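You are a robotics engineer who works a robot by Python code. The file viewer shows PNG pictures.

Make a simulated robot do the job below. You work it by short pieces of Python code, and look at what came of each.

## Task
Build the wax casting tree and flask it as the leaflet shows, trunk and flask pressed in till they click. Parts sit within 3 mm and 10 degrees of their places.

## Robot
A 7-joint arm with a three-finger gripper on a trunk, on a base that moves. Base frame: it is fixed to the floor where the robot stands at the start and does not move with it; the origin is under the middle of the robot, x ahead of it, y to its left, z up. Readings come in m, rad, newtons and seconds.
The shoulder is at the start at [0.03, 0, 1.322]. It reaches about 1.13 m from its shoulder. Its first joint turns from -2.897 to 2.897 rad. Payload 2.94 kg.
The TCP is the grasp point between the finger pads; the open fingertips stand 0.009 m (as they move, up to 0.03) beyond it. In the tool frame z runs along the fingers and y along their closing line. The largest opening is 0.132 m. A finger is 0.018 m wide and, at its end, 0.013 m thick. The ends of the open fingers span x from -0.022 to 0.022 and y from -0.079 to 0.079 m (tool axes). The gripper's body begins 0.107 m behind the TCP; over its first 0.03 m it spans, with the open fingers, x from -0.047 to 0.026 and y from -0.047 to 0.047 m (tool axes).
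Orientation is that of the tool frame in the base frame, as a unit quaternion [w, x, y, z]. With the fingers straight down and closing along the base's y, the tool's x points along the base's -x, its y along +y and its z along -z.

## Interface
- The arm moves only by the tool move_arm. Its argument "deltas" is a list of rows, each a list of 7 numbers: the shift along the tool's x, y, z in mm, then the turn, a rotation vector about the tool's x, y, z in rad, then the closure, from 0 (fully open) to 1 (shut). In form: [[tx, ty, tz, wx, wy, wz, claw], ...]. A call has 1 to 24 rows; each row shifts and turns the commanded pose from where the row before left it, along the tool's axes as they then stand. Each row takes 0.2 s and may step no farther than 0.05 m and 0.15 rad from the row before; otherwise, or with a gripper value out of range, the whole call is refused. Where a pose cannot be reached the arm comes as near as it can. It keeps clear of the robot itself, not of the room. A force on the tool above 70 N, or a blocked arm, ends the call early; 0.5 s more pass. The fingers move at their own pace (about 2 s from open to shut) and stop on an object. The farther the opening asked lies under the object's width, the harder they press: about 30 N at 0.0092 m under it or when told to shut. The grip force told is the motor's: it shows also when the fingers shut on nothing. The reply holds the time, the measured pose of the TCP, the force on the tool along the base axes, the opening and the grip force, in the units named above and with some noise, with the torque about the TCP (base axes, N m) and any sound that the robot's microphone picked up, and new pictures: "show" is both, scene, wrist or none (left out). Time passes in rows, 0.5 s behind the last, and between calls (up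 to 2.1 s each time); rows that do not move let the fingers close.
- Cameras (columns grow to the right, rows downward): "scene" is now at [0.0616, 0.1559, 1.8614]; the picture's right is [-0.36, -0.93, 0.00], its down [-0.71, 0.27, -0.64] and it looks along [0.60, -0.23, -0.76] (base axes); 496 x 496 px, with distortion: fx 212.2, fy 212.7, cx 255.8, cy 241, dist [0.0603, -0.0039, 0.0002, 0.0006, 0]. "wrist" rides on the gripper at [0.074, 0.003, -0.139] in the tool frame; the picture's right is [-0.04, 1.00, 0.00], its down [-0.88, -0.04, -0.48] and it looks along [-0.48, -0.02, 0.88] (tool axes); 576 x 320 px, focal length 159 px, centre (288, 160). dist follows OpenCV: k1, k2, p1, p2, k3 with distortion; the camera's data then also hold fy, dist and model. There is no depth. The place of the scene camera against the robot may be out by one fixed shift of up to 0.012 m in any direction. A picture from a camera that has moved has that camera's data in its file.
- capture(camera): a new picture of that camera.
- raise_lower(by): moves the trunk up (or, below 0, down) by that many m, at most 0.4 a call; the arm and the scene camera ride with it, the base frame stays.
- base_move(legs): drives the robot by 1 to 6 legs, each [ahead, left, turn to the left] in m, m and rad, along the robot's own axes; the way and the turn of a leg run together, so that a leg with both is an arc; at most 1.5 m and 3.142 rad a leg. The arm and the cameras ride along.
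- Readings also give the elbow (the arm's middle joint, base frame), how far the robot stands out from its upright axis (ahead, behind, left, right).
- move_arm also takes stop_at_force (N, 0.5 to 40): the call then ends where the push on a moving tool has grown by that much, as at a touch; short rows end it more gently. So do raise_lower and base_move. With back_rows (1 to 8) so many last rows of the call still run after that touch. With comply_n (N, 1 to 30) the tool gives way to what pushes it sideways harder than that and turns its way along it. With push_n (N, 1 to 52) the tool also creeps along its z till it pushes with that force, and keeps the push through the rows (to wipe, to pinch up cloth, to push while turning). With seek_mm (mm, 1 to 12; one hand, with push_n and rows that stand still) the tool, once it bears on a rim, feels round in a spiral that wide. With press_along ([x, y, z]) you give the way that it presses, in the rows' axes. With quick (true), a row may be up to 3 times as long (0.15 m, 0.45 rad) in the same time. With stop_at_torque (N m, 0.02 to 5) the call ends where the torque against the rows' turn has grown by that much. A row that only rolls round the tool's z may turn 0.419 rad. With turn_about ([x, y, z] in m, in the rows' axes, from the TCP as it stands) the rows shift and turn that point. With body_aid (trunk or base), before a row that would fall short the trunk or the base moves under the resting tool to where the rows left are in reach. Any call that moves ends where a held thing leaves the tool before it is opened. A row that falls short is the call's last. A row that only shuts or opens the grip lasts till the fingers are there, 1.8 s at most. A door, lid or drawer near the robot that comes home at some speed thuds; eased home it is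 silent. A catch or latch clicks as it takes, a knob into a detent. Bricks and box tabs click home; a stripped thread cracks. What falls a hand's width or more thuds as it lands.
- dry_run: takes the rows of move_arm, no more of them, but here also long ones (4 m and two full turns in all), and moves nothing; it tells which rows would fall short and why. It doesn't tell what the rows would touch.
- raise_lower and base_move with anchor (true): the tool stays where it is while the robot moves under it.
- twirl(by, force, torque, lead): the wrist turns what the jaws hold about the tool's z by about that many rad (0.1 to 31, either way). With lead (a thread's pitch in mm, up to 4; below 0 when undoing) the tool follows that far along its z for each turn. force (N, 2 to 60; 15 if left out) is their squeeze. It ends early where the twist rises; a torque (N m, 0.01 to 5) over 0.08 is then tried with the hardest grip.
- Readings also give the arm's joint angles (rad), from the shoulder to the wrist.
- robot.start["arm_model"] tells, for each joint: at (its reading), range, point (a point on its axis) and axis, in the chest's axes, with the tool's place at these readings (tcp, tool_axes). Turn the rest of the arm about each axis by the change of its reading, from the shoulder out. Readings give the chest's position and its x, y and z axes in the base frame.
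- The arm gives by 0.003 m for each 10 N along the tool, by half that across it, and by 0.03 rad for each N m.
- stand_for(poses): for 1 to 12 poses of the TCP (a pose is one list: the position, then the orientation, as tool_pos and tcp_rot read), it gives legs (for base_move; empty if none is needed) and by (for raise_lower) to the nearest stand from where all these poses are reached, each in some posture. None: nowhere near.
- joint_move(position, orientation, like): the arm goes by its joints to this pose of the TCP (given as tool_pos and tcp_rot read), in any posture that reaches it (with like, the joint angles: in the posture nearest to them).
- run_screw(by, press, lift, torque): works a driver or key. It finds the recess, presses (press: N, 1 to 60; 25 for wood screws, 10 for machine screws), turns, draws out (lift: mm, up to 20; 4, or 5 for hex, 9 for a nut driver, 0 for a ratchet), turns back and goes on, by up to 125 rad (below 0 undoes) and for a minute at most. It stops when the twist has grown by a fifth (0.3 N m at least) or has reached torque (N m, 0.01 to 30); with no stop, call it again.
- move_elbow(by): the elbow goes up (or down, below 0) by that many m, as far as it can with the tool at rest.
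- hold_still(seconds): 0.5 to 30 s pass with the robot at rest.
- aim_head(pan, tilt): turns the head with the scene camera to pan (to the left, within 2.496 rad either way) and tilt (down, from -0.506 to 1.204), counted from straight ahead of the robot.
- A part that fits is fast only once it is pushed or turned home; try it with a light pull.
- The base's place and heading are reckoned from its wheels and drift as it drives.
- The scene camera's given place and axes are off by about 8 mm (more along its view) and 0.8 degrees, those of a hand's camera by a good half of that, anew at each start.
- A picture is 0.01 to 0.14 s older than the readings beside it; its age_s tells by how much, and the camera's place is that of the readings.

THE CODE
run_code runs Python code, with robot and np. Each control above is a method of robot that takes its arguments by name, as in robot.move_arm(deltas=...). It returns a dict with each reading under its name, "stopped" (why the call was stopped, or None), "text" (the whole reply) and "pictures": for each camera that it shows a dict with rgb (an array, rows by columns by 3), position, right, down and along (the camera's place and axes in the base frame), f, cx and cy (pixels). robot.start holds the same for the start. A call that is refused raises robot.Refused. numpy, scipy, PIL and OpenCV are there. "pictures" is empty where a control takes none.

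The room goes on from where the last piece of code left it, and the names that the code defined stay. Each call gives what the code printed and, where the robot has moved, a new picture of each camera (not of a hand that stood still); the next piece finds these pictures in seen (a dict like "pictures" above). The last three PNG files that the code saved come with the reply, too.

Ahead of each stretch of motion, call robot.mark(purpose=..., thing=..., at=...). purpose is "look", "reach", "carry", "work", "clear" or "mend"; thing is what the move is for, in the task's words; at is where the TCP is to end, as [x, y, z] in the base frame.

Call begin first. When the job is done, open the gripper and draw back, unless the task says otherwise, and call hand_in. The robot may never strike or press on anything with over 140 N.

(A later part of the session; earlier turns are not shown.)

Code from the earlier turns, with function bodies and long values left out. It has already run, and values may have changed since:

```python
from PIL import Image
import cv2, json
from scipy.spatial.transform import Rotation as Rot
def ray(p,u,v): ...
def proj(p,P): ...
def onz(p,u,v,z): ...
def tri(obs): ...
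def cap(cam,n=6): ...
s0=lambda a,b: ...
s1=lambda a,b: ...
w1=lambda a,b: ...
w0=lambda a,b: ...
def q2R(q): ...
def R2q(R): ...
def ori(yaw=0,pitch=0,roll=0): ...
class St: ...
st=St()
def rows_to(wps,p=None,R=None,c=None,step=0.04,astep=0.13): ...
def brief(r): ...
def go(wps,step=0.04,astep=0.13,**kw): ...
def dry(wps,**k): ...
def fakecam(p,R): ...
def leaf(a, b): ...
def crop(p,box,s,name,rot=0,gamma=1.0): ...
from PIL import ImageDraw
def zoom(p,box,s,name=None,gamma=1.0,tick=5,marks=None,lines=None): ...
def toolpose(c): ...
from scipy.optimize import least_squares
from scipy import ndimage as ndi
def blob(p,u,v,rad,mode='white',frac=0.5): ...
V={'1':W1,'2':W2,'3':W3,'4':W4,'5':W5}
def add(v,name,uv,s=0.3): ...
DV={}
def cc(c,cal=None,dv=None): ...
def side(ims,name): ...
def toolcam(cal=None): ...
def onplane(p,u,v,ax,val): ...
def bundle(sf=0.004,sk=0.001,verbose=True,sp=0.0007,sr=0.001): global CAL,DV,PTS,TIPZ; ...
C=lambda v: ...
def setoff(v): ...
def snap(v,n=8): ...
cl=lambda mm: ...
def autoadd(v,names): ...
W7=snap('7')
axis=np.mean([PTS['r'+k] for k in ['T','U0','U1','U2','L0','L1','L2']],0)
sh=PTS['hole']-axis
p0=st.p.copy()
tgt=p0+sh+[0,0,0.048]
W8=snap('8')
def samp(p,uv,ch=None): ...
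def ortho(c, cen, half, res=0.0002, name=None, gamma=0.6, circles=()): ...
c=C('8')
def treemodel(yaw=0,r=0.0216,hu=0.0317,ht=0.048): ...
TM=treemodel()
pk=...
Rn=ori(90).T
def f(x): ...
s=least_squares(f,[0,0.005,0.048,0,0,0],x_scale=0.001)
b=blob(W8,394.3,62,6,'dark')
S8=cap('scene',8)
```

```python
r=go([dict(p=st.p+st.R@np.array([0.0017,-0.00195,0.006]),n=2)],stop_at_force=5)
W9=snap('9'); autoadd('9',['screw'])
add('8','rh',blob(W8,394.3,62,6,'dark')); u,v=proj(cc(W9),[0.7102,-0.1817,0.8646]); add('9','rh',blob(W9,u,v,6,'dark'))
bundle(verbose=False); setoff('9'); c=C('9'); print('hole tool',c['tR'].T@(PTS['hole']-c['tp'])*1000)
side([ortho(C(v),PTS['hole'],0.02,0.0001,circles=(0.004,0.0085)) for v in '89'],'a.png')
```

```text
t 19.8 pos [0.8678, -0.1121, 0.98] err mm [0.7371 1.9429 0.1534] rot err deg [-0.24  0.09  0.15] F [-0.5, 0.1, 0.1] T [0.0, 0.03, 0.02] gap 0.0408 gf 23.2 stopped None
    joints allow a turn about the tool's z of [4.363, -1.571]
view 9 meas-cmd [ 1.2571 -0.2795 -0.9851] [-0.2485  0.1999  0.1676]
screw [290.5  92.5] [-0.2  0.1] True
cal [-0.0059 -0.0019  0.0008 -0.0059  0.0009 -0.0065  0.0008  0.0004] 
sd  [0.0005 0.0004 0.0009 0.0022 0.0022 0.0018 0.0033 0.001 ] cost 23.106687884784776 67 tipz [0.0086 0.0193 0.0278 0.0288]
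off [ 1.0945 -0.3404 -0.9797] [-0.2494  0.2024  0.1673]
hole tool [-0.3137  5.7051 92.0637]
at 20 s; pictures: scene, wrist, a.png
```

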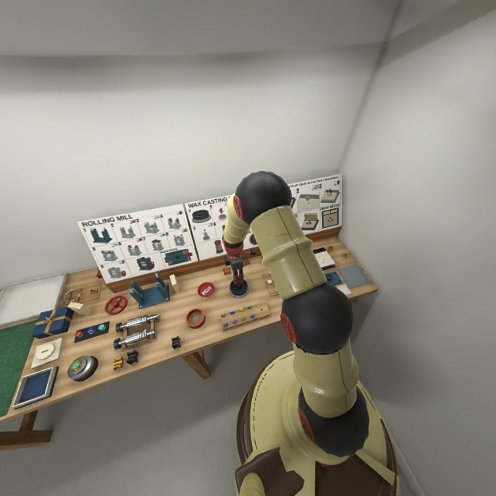

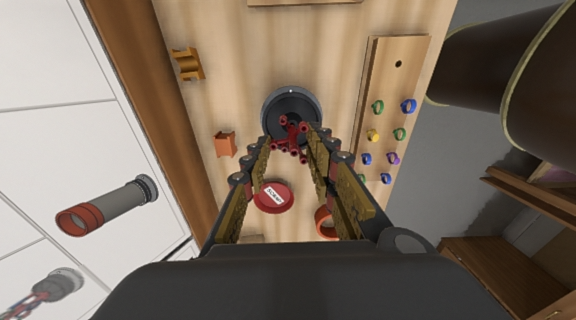

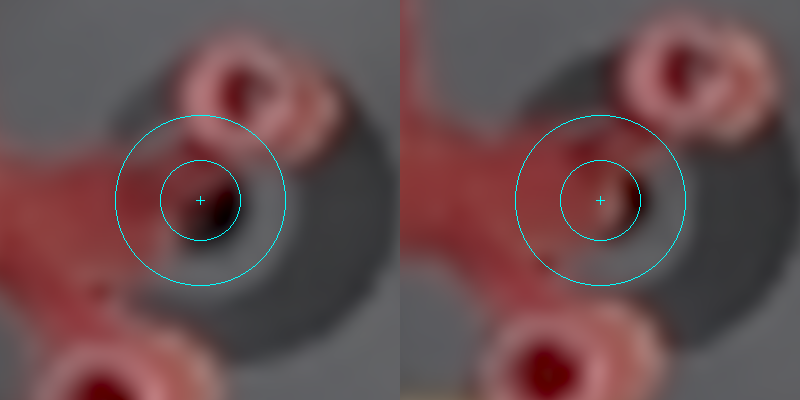

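```python
r=go([dict(p=st.p+st.R@np.array([-0.0003,0.0005,0.002]),c=cl(29)),dict(p=st.p+st.R@np.array([-0.0003,0.0005,0.018]),step=0.002)],stop_at_force=5)
W10=snap('10'); print(toolpose(W10)[0],toolpose(W9)[0])
zoom(W10,(245,90,335,180),9,'a.png',gamma=0.6)
```

```text
t 22.3 pos [0.868, -0.1127, 0.9612] err mm [ 1.4212  1.018  -0.6466] rot err deg [-0.24  0.25  0.15] F [-0.2, -2.0, -1.4] T [-0.12, -0.01, 0.0] gap 0.0408 gf 29.3 stopped None
    joints allow a turn about the tool's z of [4.363, -1.571]
view 10 meas-cmd [ 1.502   0.5942 -0.3396] [-0.2929  0.1835  0.2298]
[ 0.8681 -0.1131  0.9615] [ 0.8683 -0.1143  0.9789]
at 22 s; pictures: scene, wrist, a.png
```

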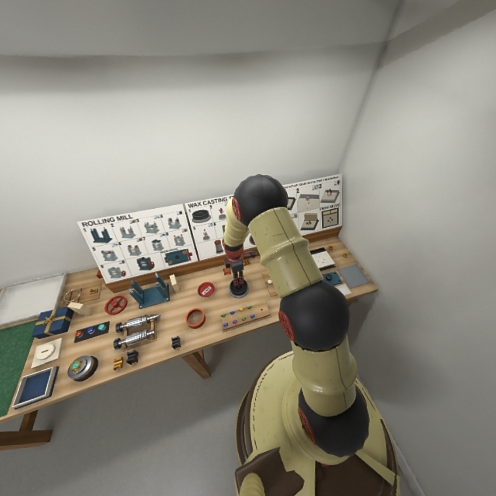

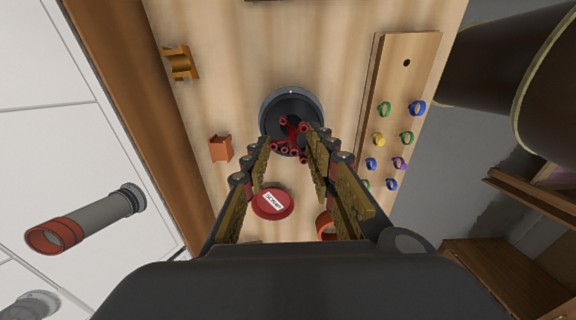

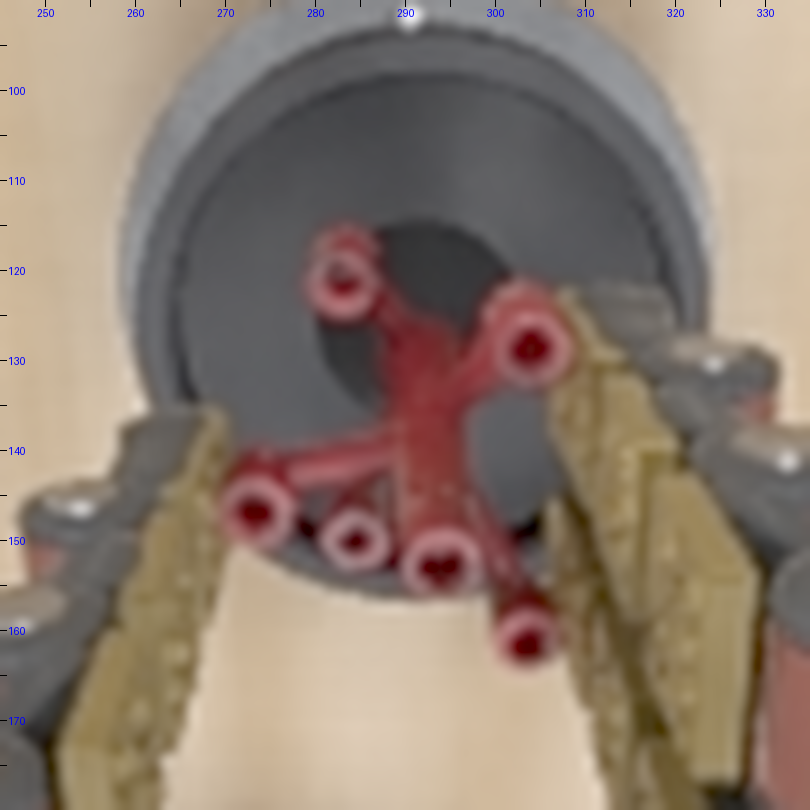

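```python
print(r['text'])
robot.mark(purpose='work',thing='trunk',at=[0.868,-0.1135,0.959])
r=go([dict(p=st.p+np.array([0,-0.0007,-0.001])),dict(p=st.p+np.array([0,-0.0007,-0.009]),step=0.001)],stop_at_force=16)
W11=snap('11'); print(toolpose(W11)[0]); print(r['text'])
zoom(W11,(245,90,335,180),9,'a.png',gamma=0.6)
```

```text
time_s: 22.3
tool_pos: [0.868, -0.1127, 0.9612]
tcp_rot: [-0.003, -0.69, 0.724, 0.0]
ft_force: [-0.2, -2.0, -1.4]
wrist_torque: [-0.12, -0.01, 0.0]
finger_gap: 0.0408
gripper_force: 29.3
joint angles: [-0.072, 0.597, 0.429, 1.662, -0.01, 0.45, -1.443]
elbow: [0.6442, -0.1264, 1.5861]
joints allow a turn about the tool's z of: [4.363, -1.571]
trunk travel left (down, up): [-0.386, 0.154]
robot x, y, heading: [0.2765, -0.1523, 0.001]
stands out: [0.646, 0.271, 0.276, 0.27]
chest position: [0.2839, -0.1498, 1.3212]
chest axes: [[1.0, -0.0005, -0.0054], [0.0005, 1.0, -0.0011], [0.0054, 0.0011, 1.0]]
head pan, tilt: [-0.363, 0.867]
t 24.8 pos [0.8675, -0.1136, 0.9592] err mm [0.9212 0.818  6.3534] rot err deg [0.   0.16 0.15] F [-4.2, 0.2, 3.2] T [-0.03, 0.05, -0.03] gap 0.0408 gf 29.0 stopped stopped in row 9: the force on the tool changed by as much as was asked; the commanded pose now lies on the row's line, as far along as the tool got
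    joints allow a turn about the tool's z of [4.363, -1.571]
    heard snap
    stopped in row 9 the force on the tool changed by as much as was asked; the commanded pose now lies on the row's line, as far along as the tool got
time_s: 24.8
tool_pos: [0.8675, -0.1136, 0.9592]
tcp_rot: [-0.001, -0.69, 0.724, 0.001]
ft_force: [-4.2, 0.2, 3.2]
wrist_torque: [-0.03, 0.05, -0.03]
finger_gap: 0.0408
gripper_force: 29.0
joint angles: [-0.066, 0.604, 0.431, 1.656, 0.0, 0.452, -1.456]
elbow: [0.6458, -0.1292, 1.5829]
joints allow a turn about the tool's z of: [4.363, -1.571]
trunk travel left (down, up): [-0.386, 0.154]
robot x, y, heading: [0.2766, -0.1523, 0.001]
stands out: [0.646, 0.271, 0.276, 0.27]
chest position: [0.283, -0.1508, 1.3213]
chest axes: [[1.0, -0.0005, -0.0045], [0.0004, 1.0, -0.0013], [0.0045, 0.0013, 1.0]]
head pan, tilt: [-0.363, 0.867]
heard: snap
stopped in row 9: the force on the tool changed by as much as was asked; the commanded pose now lies on the row's line, as far along as the tool got
view 11 meas-cmd [-1.7838 -1.5577  0.0965] [-0.0528  0.3397  0.0613]
[ 0.8657 -0.1152  0.9593]
time_s: 24.8
tool_pos: [0.8675, -0.1136, 0.9592]
tcp_rot: [-0.001, -0.69, 0.724, 0.001]
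ft_force: [-4.2, 0.2, 3.2]
wrist_torque: [-0.03, 0.05, -0.03]
finger_gap: 0.0408
gripper_force: 29.0
joint angles: [-0.066, 0.604, 0.431, 1.656, 0.0, 0.452, -1.456]
elbow: [0.6458, -0.1292, 1.5829]
joints allow a turn about the tool's z of: [4.363, -1.571]
trunk travel left (down, up): [-0.386, 0.154]
robot x, y, heading: [0.2766, -0.1523, 0.001]
stands out: [0.646, 0.271, 0.276, 0.27]
chest position: [0.283, -0.1508, 1.3213]
chest axes: [[1.0, -0.0005, -0.0045], [0.0004, 1.0, -0.0013], [0.0045, 0.0013, 1.0]]
head pan, tilt: [-0.363, 0.867]
heard: snap
stopped in row 9: the force on the tool changed by as much as was asked; the commanded pose now lies on the row's line, as far along as the tool got
at 25 s; pictures: scene, wrist, a.png
```

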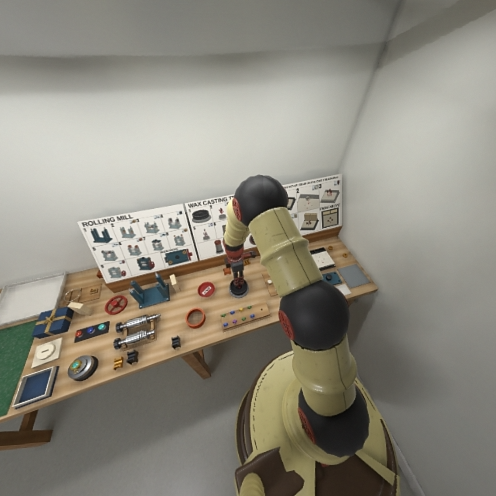

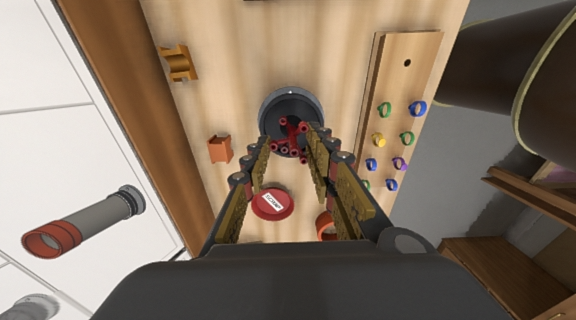

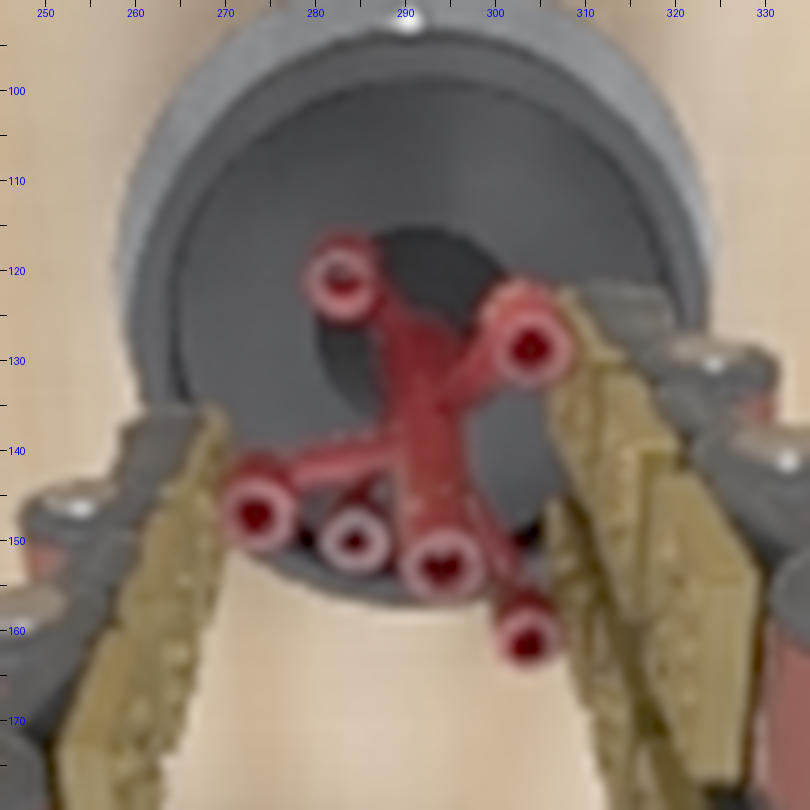

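```python
st.p=np.array([0.8675-0.0009212,-0.1136-0.000818,0.9590])
def go(wps,step=0.04,astep=0.13,**kw):
    rows,p,R,c=rows_to(wps,step=step,astep=astep)
    assert len(rows)<=24,len(rows)
    r=robot.move_arm(deltas=rows,**kw)
    if r['stopped']:
        import re
        m=re.search(r'row (\d+)',r['stopped']); k=int(m.group(1)) if m else len(rows)
        p=st.p.copy();R=st.R.copy()
        for row in rows[:k]:
            d=R@np.array(row[:3])/1000; p=p+d; R=R@Rot.from_rotvec(row[3:6]).as_matrix(); c=row[6]
        if np.linalg.norm(d)>1e-9:
            d/=np.linalg.norm(d); p=p+d*((np.array(r['tool_pos'])-p)@d)
    if any(k in kw for k in('push_n','comply_n')): p=np.array(r['tool_pos'],float)
    st.p,st.R,st.c,st.r=p,R,c,r
    brief(r)
    return r
r=go([dict(p=st.p+[0,0,0.0025],n=2),dict(n=2)],stop_at_force=10)
W12=snap('12'); print(toolpose(W12)[0])
for W in (W10,W11,W12): print(np.round(blob(W,406.8,62.5,6,'dark'),2),np.round(blob(W,290.3,92,3,'white'),2))
```

```text
t 25.8 pos [0.8675, -0.1136, 0.9592] err mm [ 0.9212  0.818  -2.3   ] rot err deg [0.   0.16 0.15] F [-1.9, -0.2, -3.5] T [-0.01, 0.06, -0.02] gap 0.0408 gf 29.8 stopped None
    mean force [-2.24, 0.12, -3.47]
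    joints allow a turn about the tool's z of [4.363, -1.571]
view 12 meas-cmd [-0.9053 -0.7107 -2.1859] [-0.0411  0.3135  0.0662]
[ 0.8657 -0.1151  0.9593]
[406.71  62.83] [290.7   91.64]
[407.4  62.9] [290.38  92.19]
[407.44  62.87] [290.4   92.19]
at 26 s; pictures: scene, wrist
```

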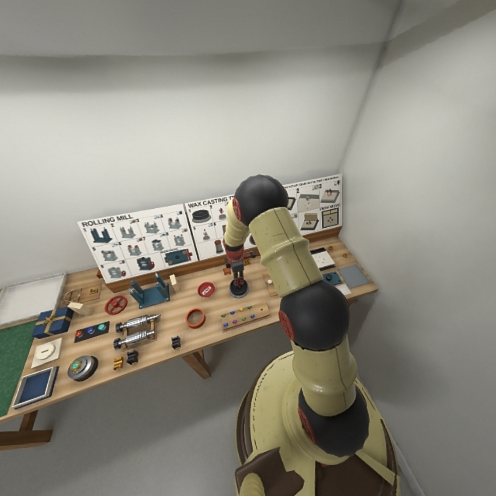

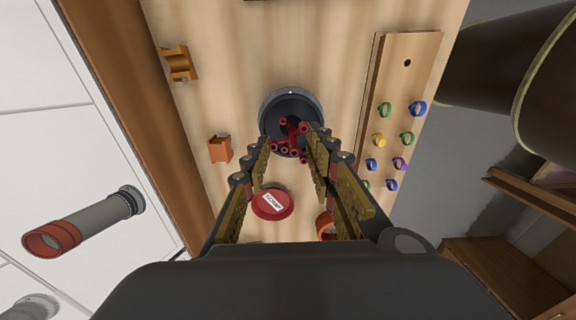

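```python
import time
def hit_tube(o,D,c,a,h,ro,ri=0.):
    # tube about axis a, centre c, half length h. returns t, normal, inner flag
    oc=o-c; oa=oc@a; da=D@a; op=oc-oa*a; dp=D-da[:,None]*a
    A=(dp*dp).sum(1)+1e-18; B=dp@op; T=np.full(len(D),np.inf); N=np.zeros_like(D); I=np.zeros(len(D))
    for r_,sg in ((ro,-1),(ri,1)):
        if r_<=0: continue
        disc=B*B-A*(op@op-r_*r_); t=(-B+sg*np.sqrt(np.maximum(disc,0)))/A
        ok=(disc>0)&(np.abs(oa+t*da)<=h)&(t<T)&(t>0); T[ok]=t[ok]; N[ok]=-sg*(op+t[ok,None]*dp[ok])/r_; I[ok]=sg>0
    sg=np.sign(oa) or 1; t=(sg*h-oa)/np.where(np.abs(da)<1e-12,1e-12,da); q=((op+t[:,None]*dp)**2).sum(1)
    ok=(q<=ro*ro)&(q>=ri*ri)&(t<T)&(t>0); T[ok]=t[ok]; N[ok]=sg*a; I[ok]=0
    return T,N,I
def hit_box(o,D,c,R,h):
    oo=R.T@(o-c); dd=D@R; dd=np.where(np.abs(dd)<1e-12,1e-12,dd)
    t1=(-h-oo)/dd;t2=(h-oo)/dd; lo=np.minimum(t1,t2);hi=np.maximum(t1,t2); k=lo.argmax(1); t=lo.max(1); ok=(t<hi.min(1))&(t>0)
    N=-np.sign(dd[np.arange(len(D)),k])[:,None]*R.T[k]
    return np.where(ok,t,np.inf),N,np.zeros(len(D))
YCC=np.array([[.299,.587,.114],[-.169,-.331,.5],[.5,-.419,-.081]])
class Patch:
    def __init__(s,c,rgb,box,ss=4,mask=None):
        s.c=c; x0,y0,x1,y1=[int(round(b)) for b in box]; x0=max(0,x0);y0=max(0,y0); s.box=(x0,y0,x1,y1); s.ss=ss
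        s.img=np.asarray(rgb,float)[y0:y1,x0:x1]; s.H,s.W=s.img.shape[:2]; s.y=s.img.reshape(-1,3)@YCC.T
        U,Vv=np.meshgrid(x0+(np.arange(s.W*ss)+.5)/ss,y0+(np.arange(s.H*ss)+.5)/ss)
        rs=np.random.RandomState(1); U=U+rs.uniform(-.5,.5,U.shape)/ss; Vv=Vv+rs.uniform(-.5,.5,U.shape)/ss
        x=(U.ravel()-288)/c['f'];y=(Vv.ravel()-160)/c['f']
        D=c['along']+x[:,None]*c['right']+y[:,None]*c['down']; s.D=D/np.linalg.norm(D,axis=1)[:,None]; s.o=np.array(c['position'])
        s.gx=(U.ravel()-U.mean())/s.W; s.gy=(Vv.ravel()-Vv.mean())/s.H
        s.w=np.ones(s.H*s.W) if mask is None else mask[y0:y1,x0:x1].ravel().astype(float)
    def cast(s,prims):
        T=np.full(len(s.D),np.inf);N=np.zeros_like(s.D);I=np.zeros(len(T));M=np.full(len(T),-1)
        for m,kind,*a in prims:
            t,n,i=(hit_tube if kind=='t' else hit_box)(s.o,s.D,*a); ok=t<T; T[ok]=t[ok];N[ok]=n[ok];I[ok]=i[ok];M[ok]=m
        return T,N,I,M
    def res(s,prims,sig=0.45,full=False):
        T,N,I,M=s.cast(prims); bg=(M<0)*1.; Bs=[bg,bg*s.gx,bg*s.gy,bg*s.gx**2,bg*s.gy**2,bg*s.gx*s.gy]
        for m in sorted({p[0] for p in prims}):
            a=(M==m)*1.; Bs+=[a,a*N[:,0],a*N[:,1],a*N[:,2],a*I,a*(1-I)*np.abs(N[:,2])**6]
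        B=np.stack(Bs,-1).reshape(s.H*s.ss,s.W*s.ss,-1).astype(np.float32); out=[];fit=[]
        for sg,ch,wt in ((sig,[0],1),(1.05,[1,2],1.2)):
            Bb=cv2.GaussianBlur(B,(0,0),sg*s.ss).reshape(s.H,s.ss,s.W,s.ss,-1).mean((1,3)).reshape(s.H*s.W,-1).astype(float)
            Bw=Bb*s.w[:,None]; co=np.linalg.solve(Bw.T@Bw+2e-2*np.eye(Bb.shape[1]),Bw.T@(s.y[:,ch]*s.w[:,None]))
            fit.append(Bb@co); out.append(((Bb@co-s.y[:,ch])*s.w[:,None]*wt).ravel())
        if full: return (np.concatenate(fit,1)@np.linalg.inv(YCC).T).reshape(s.H,s.W,3)
        return np.concatenate(out)
    def show(s,prims,k=10):
        a=crop(s.img,(0,0,s.W,s.H),k,None);b=crop(s.res(prims,full=True)*(0.5+0.5*s.w.reshape(s.H,s.W,1)),(0,0,s.W,s.H),k,None)
        o=Image.new('RGB',(a.width,2*a.height));o.paste(a,(0,0));o.paste(b,(0,a.height));return o
def gn(f,x,h,it=6,verbose=False):
    x=np.array(x,float);h=np.array(h,float); r0=f(x)
    for i in range(it):
        J=np.stack([(f(x+np.eye(len(x))[k]*h)-f(x-np.eye(len(x))[k]*h))/2 for k in range(len(x))],1)
        H=J.T@J; d=-np.linalg.solve(H+1e-4*np.diag(np.diag(H))+1e-9*np.eye(len(x)),J.T@r0)*h
        best=None
        for a in (2,1,0.5,0.2):
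            r1=f(x+a*d)
            if r1@r1<r0@r0: r0=r1;best=a
        if best is None: break
        x=x+best*d
        if verbose: print(i,np.sqrt(np.mean(r0**2)))
    return x,np.sqrt(np.mean(r0**2)),np.sqrt(np.diag(np.linalg.inv(H+1e-9*np.eye(len(x))))*np.mean(r0**2))*h*2
def ringprims(c,R,sh,m=0,peg=0.):
    # R columns: ring axis, sideways, up. sh: outer, inner radius, width, shoulder radius, shoulder length (mm)
    ro,ri,w,sr,sl=np.array(sh[:5])/1000; up=R[:,2]
    P=[(m,'t',c,R[:,0],w/2,ro,ri),(m,'t',c-up*(ro+(sl-0.001)/2),up,(sl+0.001)/2,sr,0.)]
    if len(sh)>5:
        hr,hh=np.array(sh[5:7])/1000; P.append((m,'t',c+up*(ro+(hh-0.001)/2),up,(hh+0.001)/2,hr,0.))
    if peg: P.append((m,'t',c-up*(ro+sl+peg/2),up,peg/2,0.0018,0.))
    return P
def rR(yaw,tx=0,ty=0): return Rot.from_euler('ZYX',[yaw,ty,tx],degrees=True).as_matrix()
for v,W in (('10',W10),('11',W11)):
    add(v,'rh',blob(W,406.8,62.5,6,'dark')); add(v,'screw',blob(W,290.3,92,3,'white'))
def yblob(p,u,v,rad=7):
    q=dict(rgb=np.repeat((np.asarray(p['rgb'])[...,:2].sum(2)-0.8*np.asarray(p['rgb'])[...,2])[...,None],3,2)); return blob(q,u,v,rad,'white',0.55)
yh,_=tri([(C('4'),388,120.3),(C('8'),372,134.7),(C('5'),278.3,178.8)]); print(yh,_)
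for v in ['1','4','5','6','7','8','9','10','11']:
    add(v,'yh',yblob(V[v],*proj(cc(V[v]),yh)),0.35)
bundle(verbose=False); print(PTS['yh'],PTS['rh'],PTS['hole']); print({v:(DV[v][:3]*1000).round(1) for v in DV})
init={'B1':[(404.8,104),(400,72),(302.5,156)],'G1':[(375,105),(370,97),(278.3,156)],'G2':[(396.5,131.7),(413,96.5),(301.2,175.5)],'B2':[(364,156),(396,136.5),(278.8,192.5)],'P':[(389.5,155),(424,118),(300.3,193)],'B3':[(383.3,175.5),(433.5,136),(299.2,207.3)]}
RING={}
for k,q in init.items():
    RING[k],e=tri([(C(v),*uv) for v,uv in zip('845',q)]); print(k,RING[k],e)
RING['G3']=RING['B3']+RING['G1']-RING['B1']
```

```text
[ 0.7385 -0.0874  0.8928] [0.0004, 0.0009, 0.0005]
cal [-0.0059 -0.0017  0.0008 -0.005   0.001  -0.0062  0.0001  0.0003] 
sd  [0.0005 0.0004 0.0009 0.002  0.0021 0.0017 0.0032 0.0009] cost 36.52297340746712 80 tipz [0.0086 0.0193 0.0277 0.0287]
[ 0.7382 -0.087   0.8928] [ 0.7092 -0.1814  0.8631] [ 0.862  -0.1147  0.8874]
{'1': array([ 0.2, -0.1,  0.1]), '10': array([-0.5, -0. ,  0.2]), '11': array([ 1.5,  0.9, -0.1]), '3': array([-0.2,  0. ,  0.9]), '4': array([ 0.2, -1.7,  0. ]), '5': array([-0.2,  0.2, -0.6]), '6': array([-0.1,  0.2, -0.3]), '7': array([0.1, 0.1, 0.1]), '8': array([-0.2,  0. , -0.1]), '9': array([-0.4, -0.1, -0.1])}
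B1 [ 0.692  -0.127   0.8804] [0.0003, 0.0003, 0.0004]
G1 [ 0.7362 -0.1294  0.8816] [0.0003, 0.0001, 0.0003]
G2 [ 0.6945 -0.0851  0.8812] [0.0006, 0.0004, 0.0004]
B2 [ 0.7408 -0.0466  0.8827] [0.0005, 0.0002, 0.0005]
P [ 0.697  -0.0437  0.8824] [0.0013, 0.0002, 0.0011]
B3 [ 0.699  -0.0023  0.8815] [0.0007, 0.0006, 0.0003]
at 26 s; pictures: none, as the robot has not moved
```

```python
def mkpatch(c,P,rad,pad=3,**k):
    pts=P+rad*np.array([[a,b,d] for a in(-.5,.5) for b in(-1,1) for d in(-1.2,1.1)]); uv=proj(c,pts)
    return Patch(c,c['rgb'],(*(uv.min(0)-pad),*(uv.max(0)+pad)),**k)
SH={'B':[10.3,8.3,6.5,2.7,5],'G':[10.3,8.3,3.5,2.7,5],'P':[10.3,8.3,3.5,2.7,5,4.7,3]}
FIT={}
t0=time.time(); ims=[]
for k,vs in [('B1',['1','4','5','8','9','10']),('G1',['1','4','5','6','7','8','9','10']),('P',['1','4','5','8','9','10'])]:
    ps=[mkpatch(C(v),RING[k],0.012,2) for v in vs]; n=len(SH[k[0]])
    pr=lambda x:ringprims(x[:3]/1000,rR(*x[3:6]),x[6:6+n])
    def f(x):
        out=[]
        for i,p in enumerate(ps):
            o=p.o; p.o=o+(p.c['right']*x[6+n+2*i]+p.c['down']*x[7+n+2*i])/1000; out.append(p.res(pr(x))); p.o=o
        return np.r_[np.concatenate(out),x[6+n:]*40,(x[4:6])*3]
    x,rms,sd=gn(f,np.r_[RING[k]*1000,-3,0,0,SH[k[0]],np.zeros(2*len(ps))],np.r_[[.2]*3,[1.5]*3,[.2]*n,[.2]*2*len(ps)],it=7)
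    print(k,x[:6+n].round(2),rms,sd[:6+n].round(2),time.time()-t0); FIT[k]=x
    side([p.show(pr(x),7) for p in ps],k+'.png')
```

```text
B1 [ 692.17 -126.77  880.42   -2.65   -1.33    0.2    10.06    8.73    6.52    3.76    3.75] 9.814788029932082 [0.15 0.13 0.17 0.38 0.64 0.35 0.05 0.09 0.09 0.13 0.29] 3.919530153274536
G1 [ 736.3  -129.24  880.92   -2.76    1.03   -0.7     9.82    8.7     4.18    3.01    5.09] 5.201357306627938 [0.08 0.08 0.08 0.21 0.34 0.18 0.03 0.03 0.04 0.07 0.23] 15.508254766464233
P [697.53 -43.65 882.53  -0.66  -1.38  -1.49  10.55   8.36   3.92   3.31   3.78   5.15   0.3 ] 7.936808488358354 [0.13 0.15 0.13 0.41 0.6  0.32 0.07 0.13 0.1  0.14 0.34 0.09 0.14] 25.034990310668945
at 26 s; pictures: B1.png, G1.png, P.png
```

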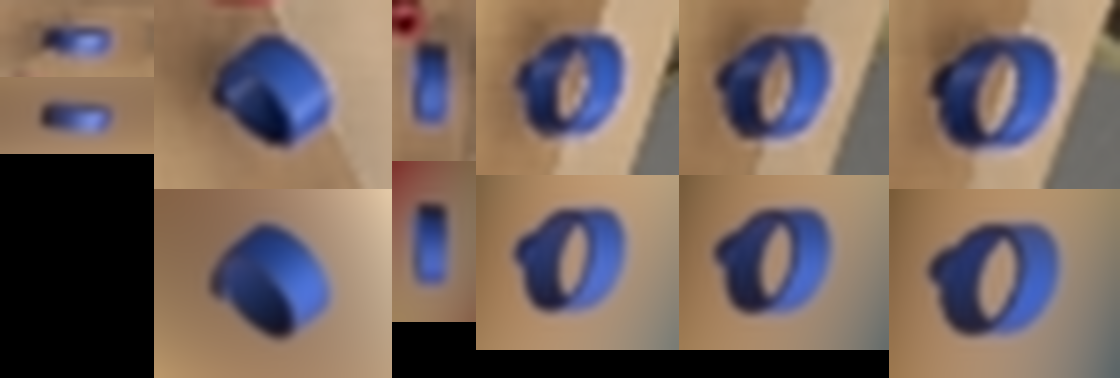

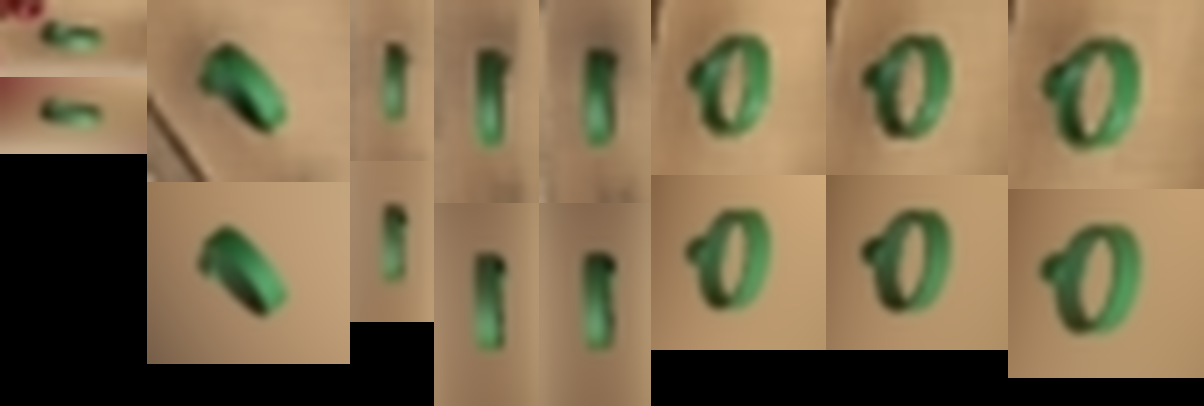

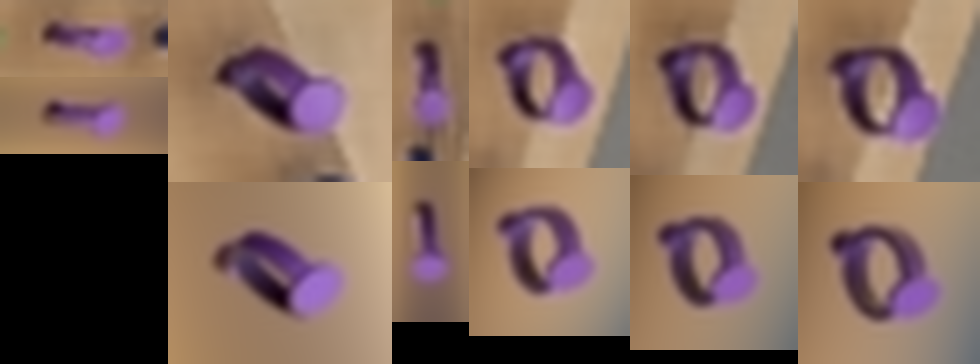

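```python
RING['B1']=FIT['B1'][:3]/1000; RING['G1']=FIT['G1'][:3]/1000
for n,(X,Y) in dict(T=(441,566),U0=(255,513),U1=(527,643),U2=(529,347),L1=(342,279),L2=(355,541)).items(): add('11',n,(245+X/9,90+Y/9))
robot.mark(purpose='clear',thing='trunk',at=[0.8666,-0.1144,1.0])
p0=st.p.copy(); p0[2]=0.9597
r=go([dict(p=p0,c=cl(44)),dict(c=cl(52)),dict(p=p0+[0,0,0.042],step=0.021)])
W13=snap('13')
robot.mark(purpose='reach',thing='blue ring',at=(RING['B1']+[0,0,0.033]).round(4).tolist())
tg=RING['B1']+[0,0,0.033+0.009]-np.array([0.0015,-0.001,0.0007])
r=go([dict(p=p0+[-0.035,-0.002,0.045],c=cl(20)),dict(p=tg+[0.05,0.003,0.05]),dict(p=tg+[0.008,0,0.018]),dict(p=tg,n=2)])
W14=snap('14')
zoom(W13,(255,95,330,170),12,'a.png',gamma=0.7)
zoom(W14,(260,110,325,180),14,'b.png',marks=[proj(cc(W14),RING['B1'])])
zoom(W14,(100,140,240,240),8,'c.png',gamma=0.7)
```

```text
t 27.3 pos [0.8676, -0.1139, 1.0019] err mm [1.0212 0.518  0.2   ] rot err deg [-0.07  0.25  0.15] F [-0.3, 0.0, -0.8] T [-0.02, 0.01, 0.01] gap 0.0519 gf 0.1 stopped None
    joints allow a turn about the tool's z of [4.363, -1.571]
view 13 meas-cmd [ 0.405  -1.2075 -0.5929] [-0.1243  0.3216  0.1207]
t 29.2 pos [0.6915, -0.1249, 0.9222] err mm [0.833  0.8696 0.4804] rot err deg [-0.08  0.08  0.22] F [-0.3, -0.3, 0.3] T [-0.03, 0.0, 0.02] gap 0.0197 gf 0.0 stopped None
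    joints allow a turn about the tool's z of [4.363, -4.363]
view 14 meas-cmd [ 0.1637 -1.3284  1.8509] [-0.3204  0.1979  0.1632]
at 29 s; pictures: scene, wrist, a.png, b.png, c.png
```

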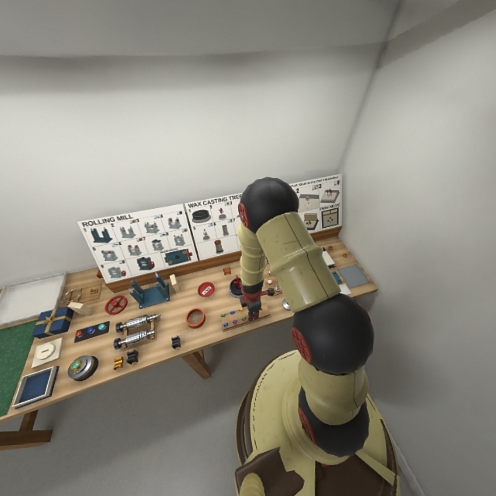

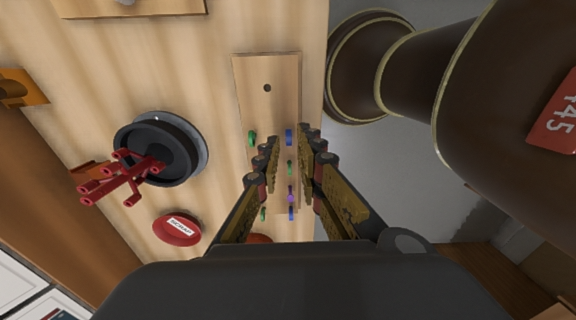

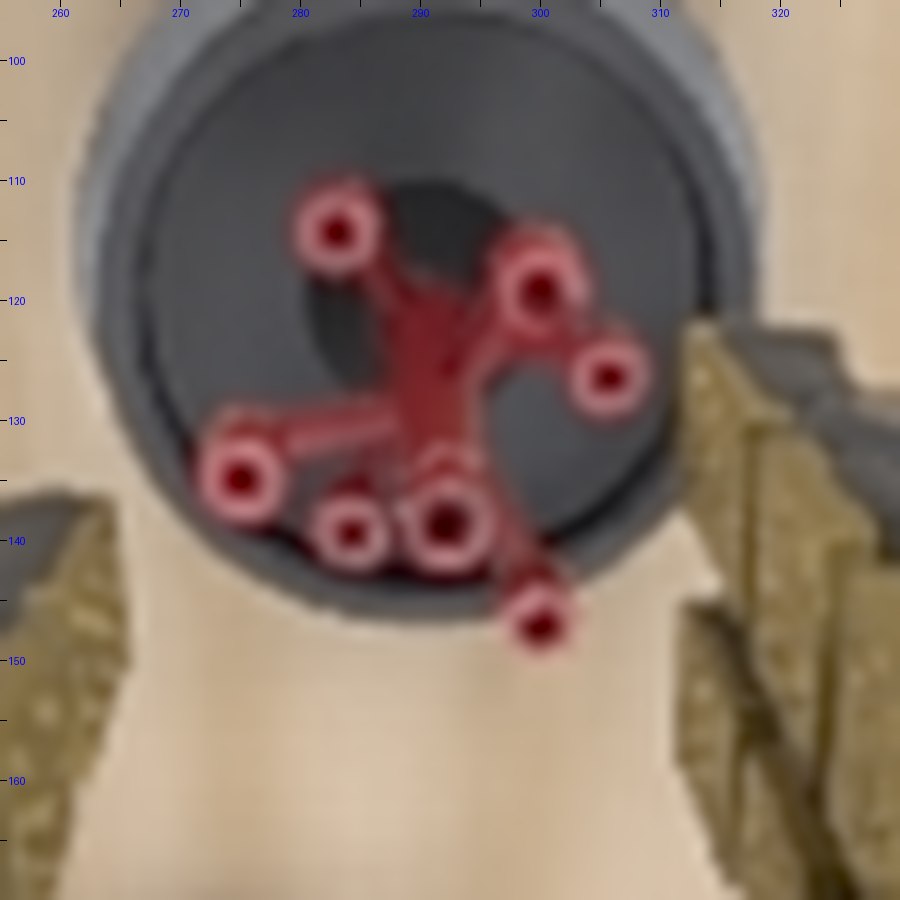

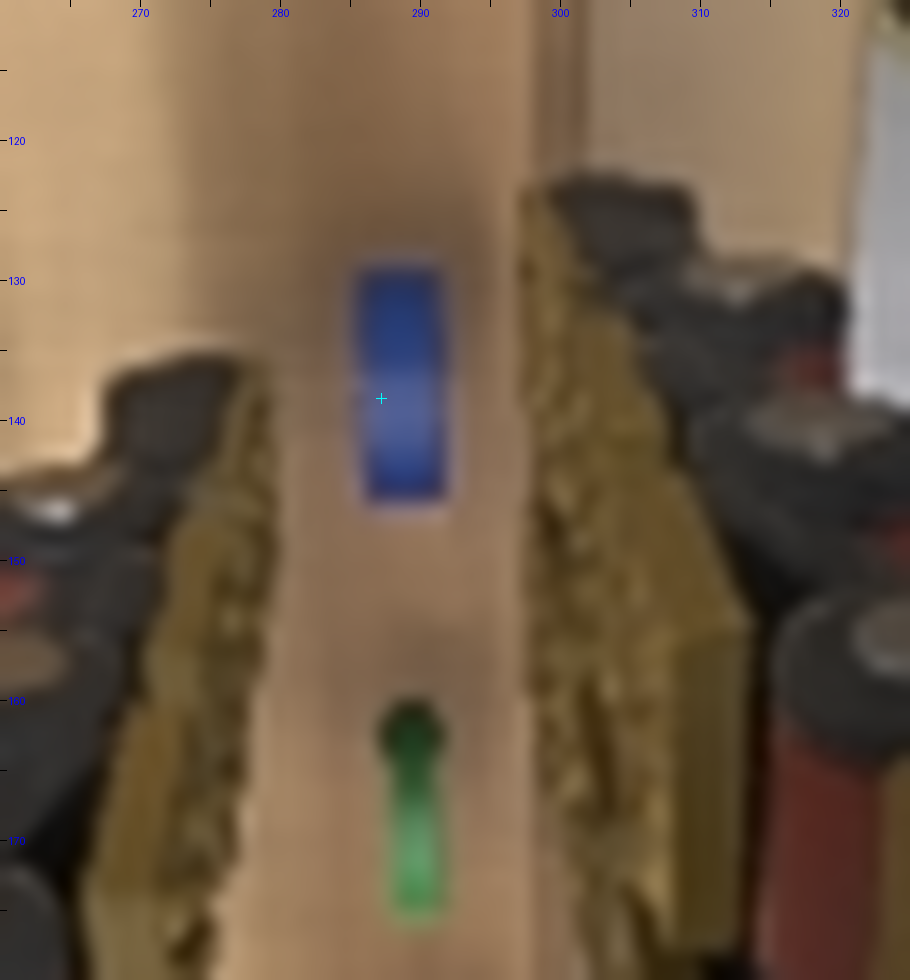

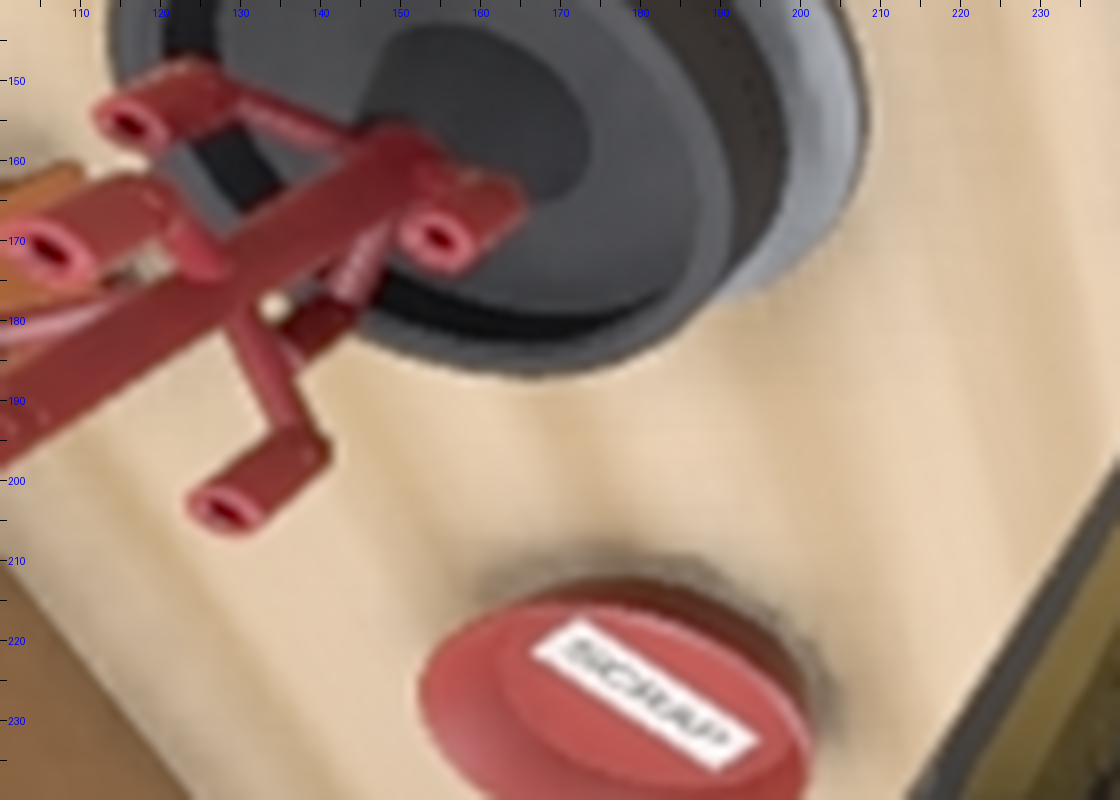

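```python
for n,(X,Y) in dict(T=(446,525),U0=(241,480),U1=(540,624),U2=(541,290),L0=(610,378),L1=(337,232),L2=(352,533)).items(): add('13',n,(255+X/12,95+Y/12))
for n,(X,Y) in dict(U1=(226,511),U2=(49,250),L0=(437,238),L1=(130,124)).items(): add('14',n,(100+X/8,140+Y/8))
def marks(v,names=('rh','screw','yh')):
    c=cc(V[v])
    for n in names:
        u,w=proj(c,PTS[n])
        if not(8<u<568 and 8<w<235): continue
        try:
            g=np.asarray(V[v]['rgb']).mean(2); i0,j0=int(w)-2,int(u)-2; sub=ndi.gaussian_filter(g,0.8)[i0:i0+5,j0:j0+5]
            if n=='yh': b=yblob(V[v],u,w)
            else:
                i,j=np.unravel_index((sub if n=='screw' else -sub).argmax(),sub.shape)
                b=blob(V[v],j0+j+.5,i0+i+.5,3 if n=='screw' else 6,'white' if n=='screw' else 'dark')
        except Exception as e: print(n,e); continue
        e=np.array(b)-(u,w); ok=np.abs(e).max()<2.5; print(v,n,np.round(b,1),e.round(2),ok)
        if ok: add(v,n,b,0.35)
marks('13'); marks('14',('rh','screw'))
bundle(verbose=False); print(DV['13']*1000,DV['14']*1000); setoff('13'); setoff('14')
for k in TM: print(k,PTS[k],(PTS[k]-treemodel(-3)[k]))
c=C('14'); print('B1 tool',c['tR'].T@(RING['B1']-c['tp'])*1000,proj(c,RING['B1']))
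zoom(W14,(70,140,175,215),13,'a.png',gamma=0.8,marks=[proj(c,PTS[k]) for k in TM])
def treeprims(o,R,sh,m=1):
    r_,hu,ht,cr,ci,ch,tr,br,bd=np.array(sh)/1000; up=R[:,2]; P=[]
    for k,q in treemodel(0,r_,hu,ht).items():
        top=o+R@q; P.append((m,'t',top-up*ch/2,up,ch/2,cr,ci)); P.append((m,'t',top-up*(ch-0.001),up,0.001,cr,0.))
        if k!='T':
            a=top-up*(ch-0.001); b=o+up*(q[2]-ch-bd); P.append((m,'t',(a+b)/2,(a-b)/np.linalg.norm(a-b),np.linalg.norm(a-b)/2,br,0.))
    P.append((m,'t',o+up*(ht-ch-0.024)/2,up,(ht-ch+0.024)/2,tr,0.)); P.append((m,'t',o-up*0.0225,up,0.0015,0.0055,0.))
    return P
TO=np.mean([PTS[k]-treemodel(-3)[k] for k in TM],0)
def treepatch(c,ss=3,**k):
    uv=proj(c,[TO+q for q in TM.values()]+[TO-[0,0,0.024]]+[TO+q-[0,0,0.012] for q in TM.values()]); return Patch(c,c['rgb'],(*(uv.min(0)-7),*(uv.max(0)+7)),ss=ss,**k)
```

```text
13 rh [387.7  65.6] [-0.5  -0.23] True
13 screw [289.3  90.4] [-0.24 -1.1 ] True
13 yh [367.7 133.8] [-0.43 -0.1 ] True
14 rh [267.4  88. ] [-0.84 -1.48] True
14 screw [156.7 118.2] [-0.13 -1.05] True
cal [-0.006  -0.0018  0.0008 -0.0052  0.0012 -0.0067  0.0002  0.0002] 
sd  [0.0005 0.0004 0.0009 0.002  0.002  0.0017 0.0031 0.0009] cost 42.395521188835 102 tipz [0.0086 0.0193 0.0277 0.0287]
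[-0.3997  0.3639  0.2939  0.0833  0.1454  0.2336] [ 0.3133  0.9826 -0.1225  0.1968  0.0448 -0.1174]
off [ 0.0054 -0.8436 -0.299 ] [-0.1196  0.33    0.1341]
off [ 0.477  -0.3458  1.7284] [-0.3091  0.2005  0.1565]
T [ 0.862  -0.113   0.9559] [ 0.862  -0.113   0.9079]
U0 [ 0.8839 -0.1134  0.938 ] [ 0.8623 -0.1123  0.9063]
U1 [ 0.8521 -0.0952  0.9431] [ 0.8619 -0.1144  0.9114]
U2 [ 0.8503 -0.1327  0.9432] [ 0.8621 -0.1146  0.9115]
L0 [ 0.8403 -0.1135  0.9113] [ 0.8619 -0.1146  0.9113]
L1 [ 0.8717 -0.1339  0.9113] [ 0.8619 -0.1147  0.9113]
L2 [ 0.8738 -0.0946  0.9074] [ 0.862  -0.1127  0.9074]
B1 tool [ 0.3652 -1.1921 43.0275] [287.4254 137.66  ]
at 29 s; pictures: a.png
```

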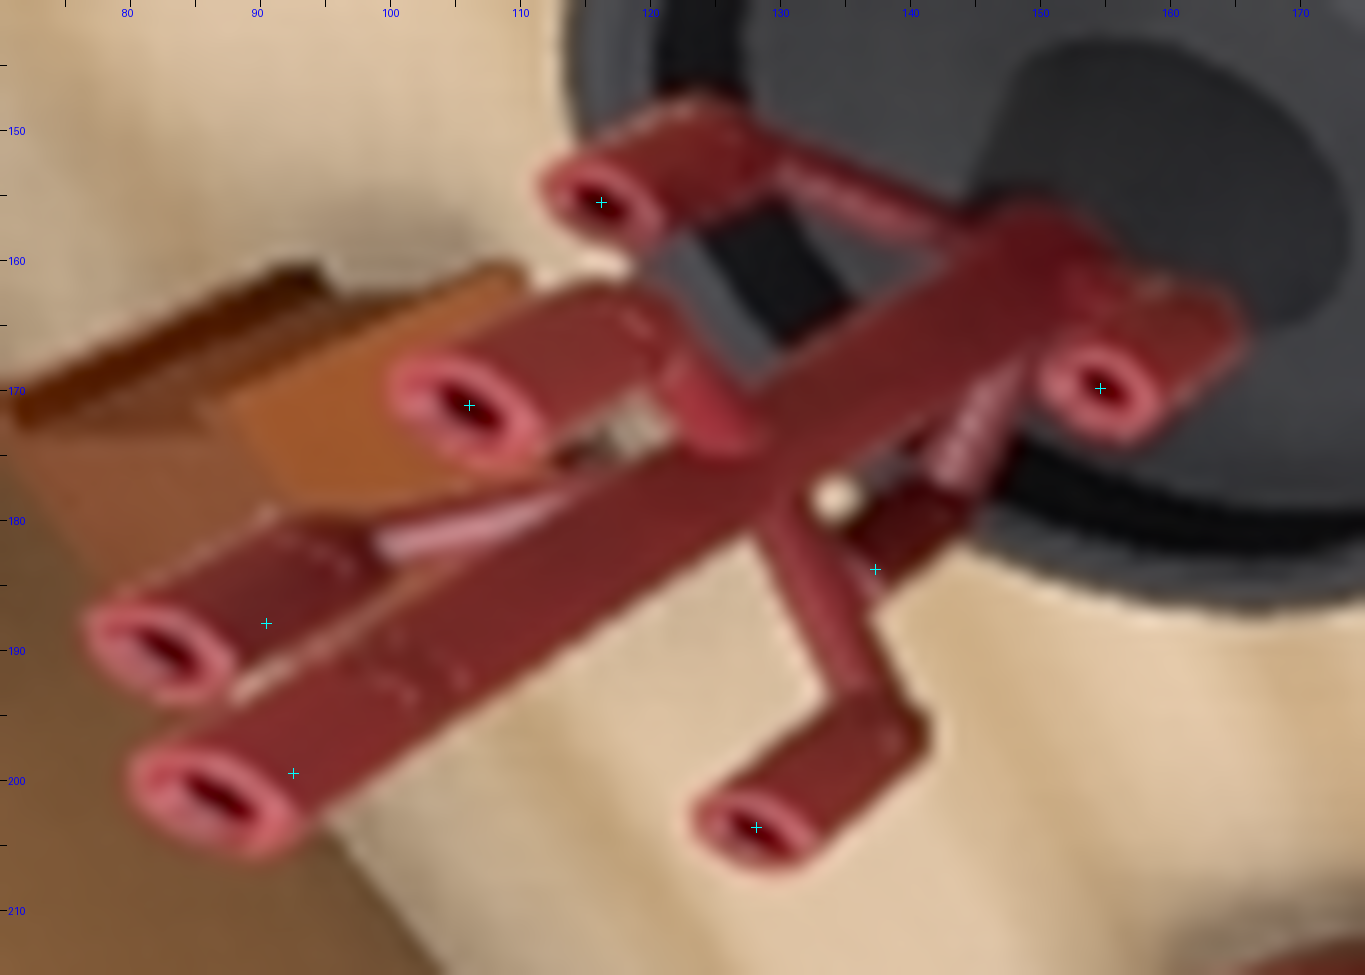

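```python
add('14','U0',(70+163/13,140+651/13)); add('14','T',(70+216/13,140+802/13))
bundle(verbose=False)
for k in TM: print(k,PTS[k],(PTS[k]-treemodel(-3)[k]))
TO=np.mean([PTS[k]-treemodel(-3)[k] for k in TM if k!='L2'],0); print(TO)
CUP={k:TO+q for k,q in treemodel(-3).items()}
def redness(rgb):
    a=np.asarray(rgb,float); return np.clip(((a[...,0]-1.25*a[...,1])/(a[...,0]+15))/0.45,0,1)
c=C('14'); p=treepatch(c); TSH=[21.6,31.7,48,4.2,2.2,12,4,2,10]
x,rms,sd=gn(lambda x:p.res(treeprims(TO,rR(-3),np.r_[TSH[:3],x])),TSH[3:],[.2]*6); print(x,rms)
p.show(treeprims(TO,rR(-3),np.r_[TSH[:3],x]),8).save('a.png')
side([ortho(C('14'),PTS[k],0.008,0.00005,circles=(0.002,0.0042),gamma=0.8) for k in ['T','U0','U2','L0']]+[ortho(C('4'),PTS['rU2'],0.008,0.00005,circles=(0.002,0.0042),gamma=0.8)],'b.png')
SH={'B':[10.0,8.6,6.5,3.0,5],'G':[10.0,8.6,4.0,3.0,5],'P':[10.3,8.4,4.0,3.0,5,5.0,2]}
def ring_in_view(v,k,yaw=-3,mask=None):
    c=C(v) if v in DV else cc(V[v]); P=RING[k]; u,w=proj(c,P)
    p=Patch(c,c['rgb'],(u-6,w-13,u+7,w+12),ss=5,mask=mask)
    pr=lambda x:ringprims(np.r_[x[:2]/1000,P[2]],rR(x[2]),SH[k[0]])
    x,rms,sd=gn(lambda x:p.res(pr(x)),np.r_[P[:2]*1000,yaw],[.25,.25,1.5],it=10)
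    Q=np.r_[x[:2]/1000,P[2]]; t=c['tR'].T@(Q-c['tp']); print(k,'fit',x,rms,'tool mm',t*1000); p.show(pr(x),12).save('c.png'); return t,x[2]
t,yw=ring_in_view('14','B1')
```

```text
cal [-0.006  -0.0019  0.0008 -0.0055  0.0013 -0.0068  0.0002  0.0002] 
sd  [0.0005 0.0004 0.0009 0.002  0.002  0.0017 0.0031 0.0009] cost 43.6700490208525 104 tipz [0.0086 0.0193 0.0277 0.0287]
T [ 0.862  -0.1143  0.9596] [ 0.862  -0.1143  0.9116]
U0 [ 0.8832 -0.1156  0.9438] [ 0.8617 -0.1145  0.9121]
U1 [ 0.8521 -0.0952  0.943 ] [ 0.8619 -0.1144  0.9113]
U2 [ 0.8503 -0.1327  0.9431] [ 0.8621 -0.1146  0.9114]
L0 [ 0.8403 -0.1135  0.9112] [ 0.8619 -0.1147  0.9112]
L1 [ 0.8717 -0.1339  0.9112] [ 0.8619 -0.1147  0.9112]
L2 [ 0.8736 -0.0954  0.9095] [ 0.8619 -0.1136  0.9095]
[ 0.8619 -0.1145  0.9115]
[ 3.9328  2.0296 12.3231  4.1129  2.0441 10.9924] 19.060869863584813
B1 fit [ 690.6182 -127.2359   -3.053 ] 2.7038538281153928 tool mm [ 0.9025  0.41   42.887 ]
at 29 s; pictures: a.png, b.png, c.png
```

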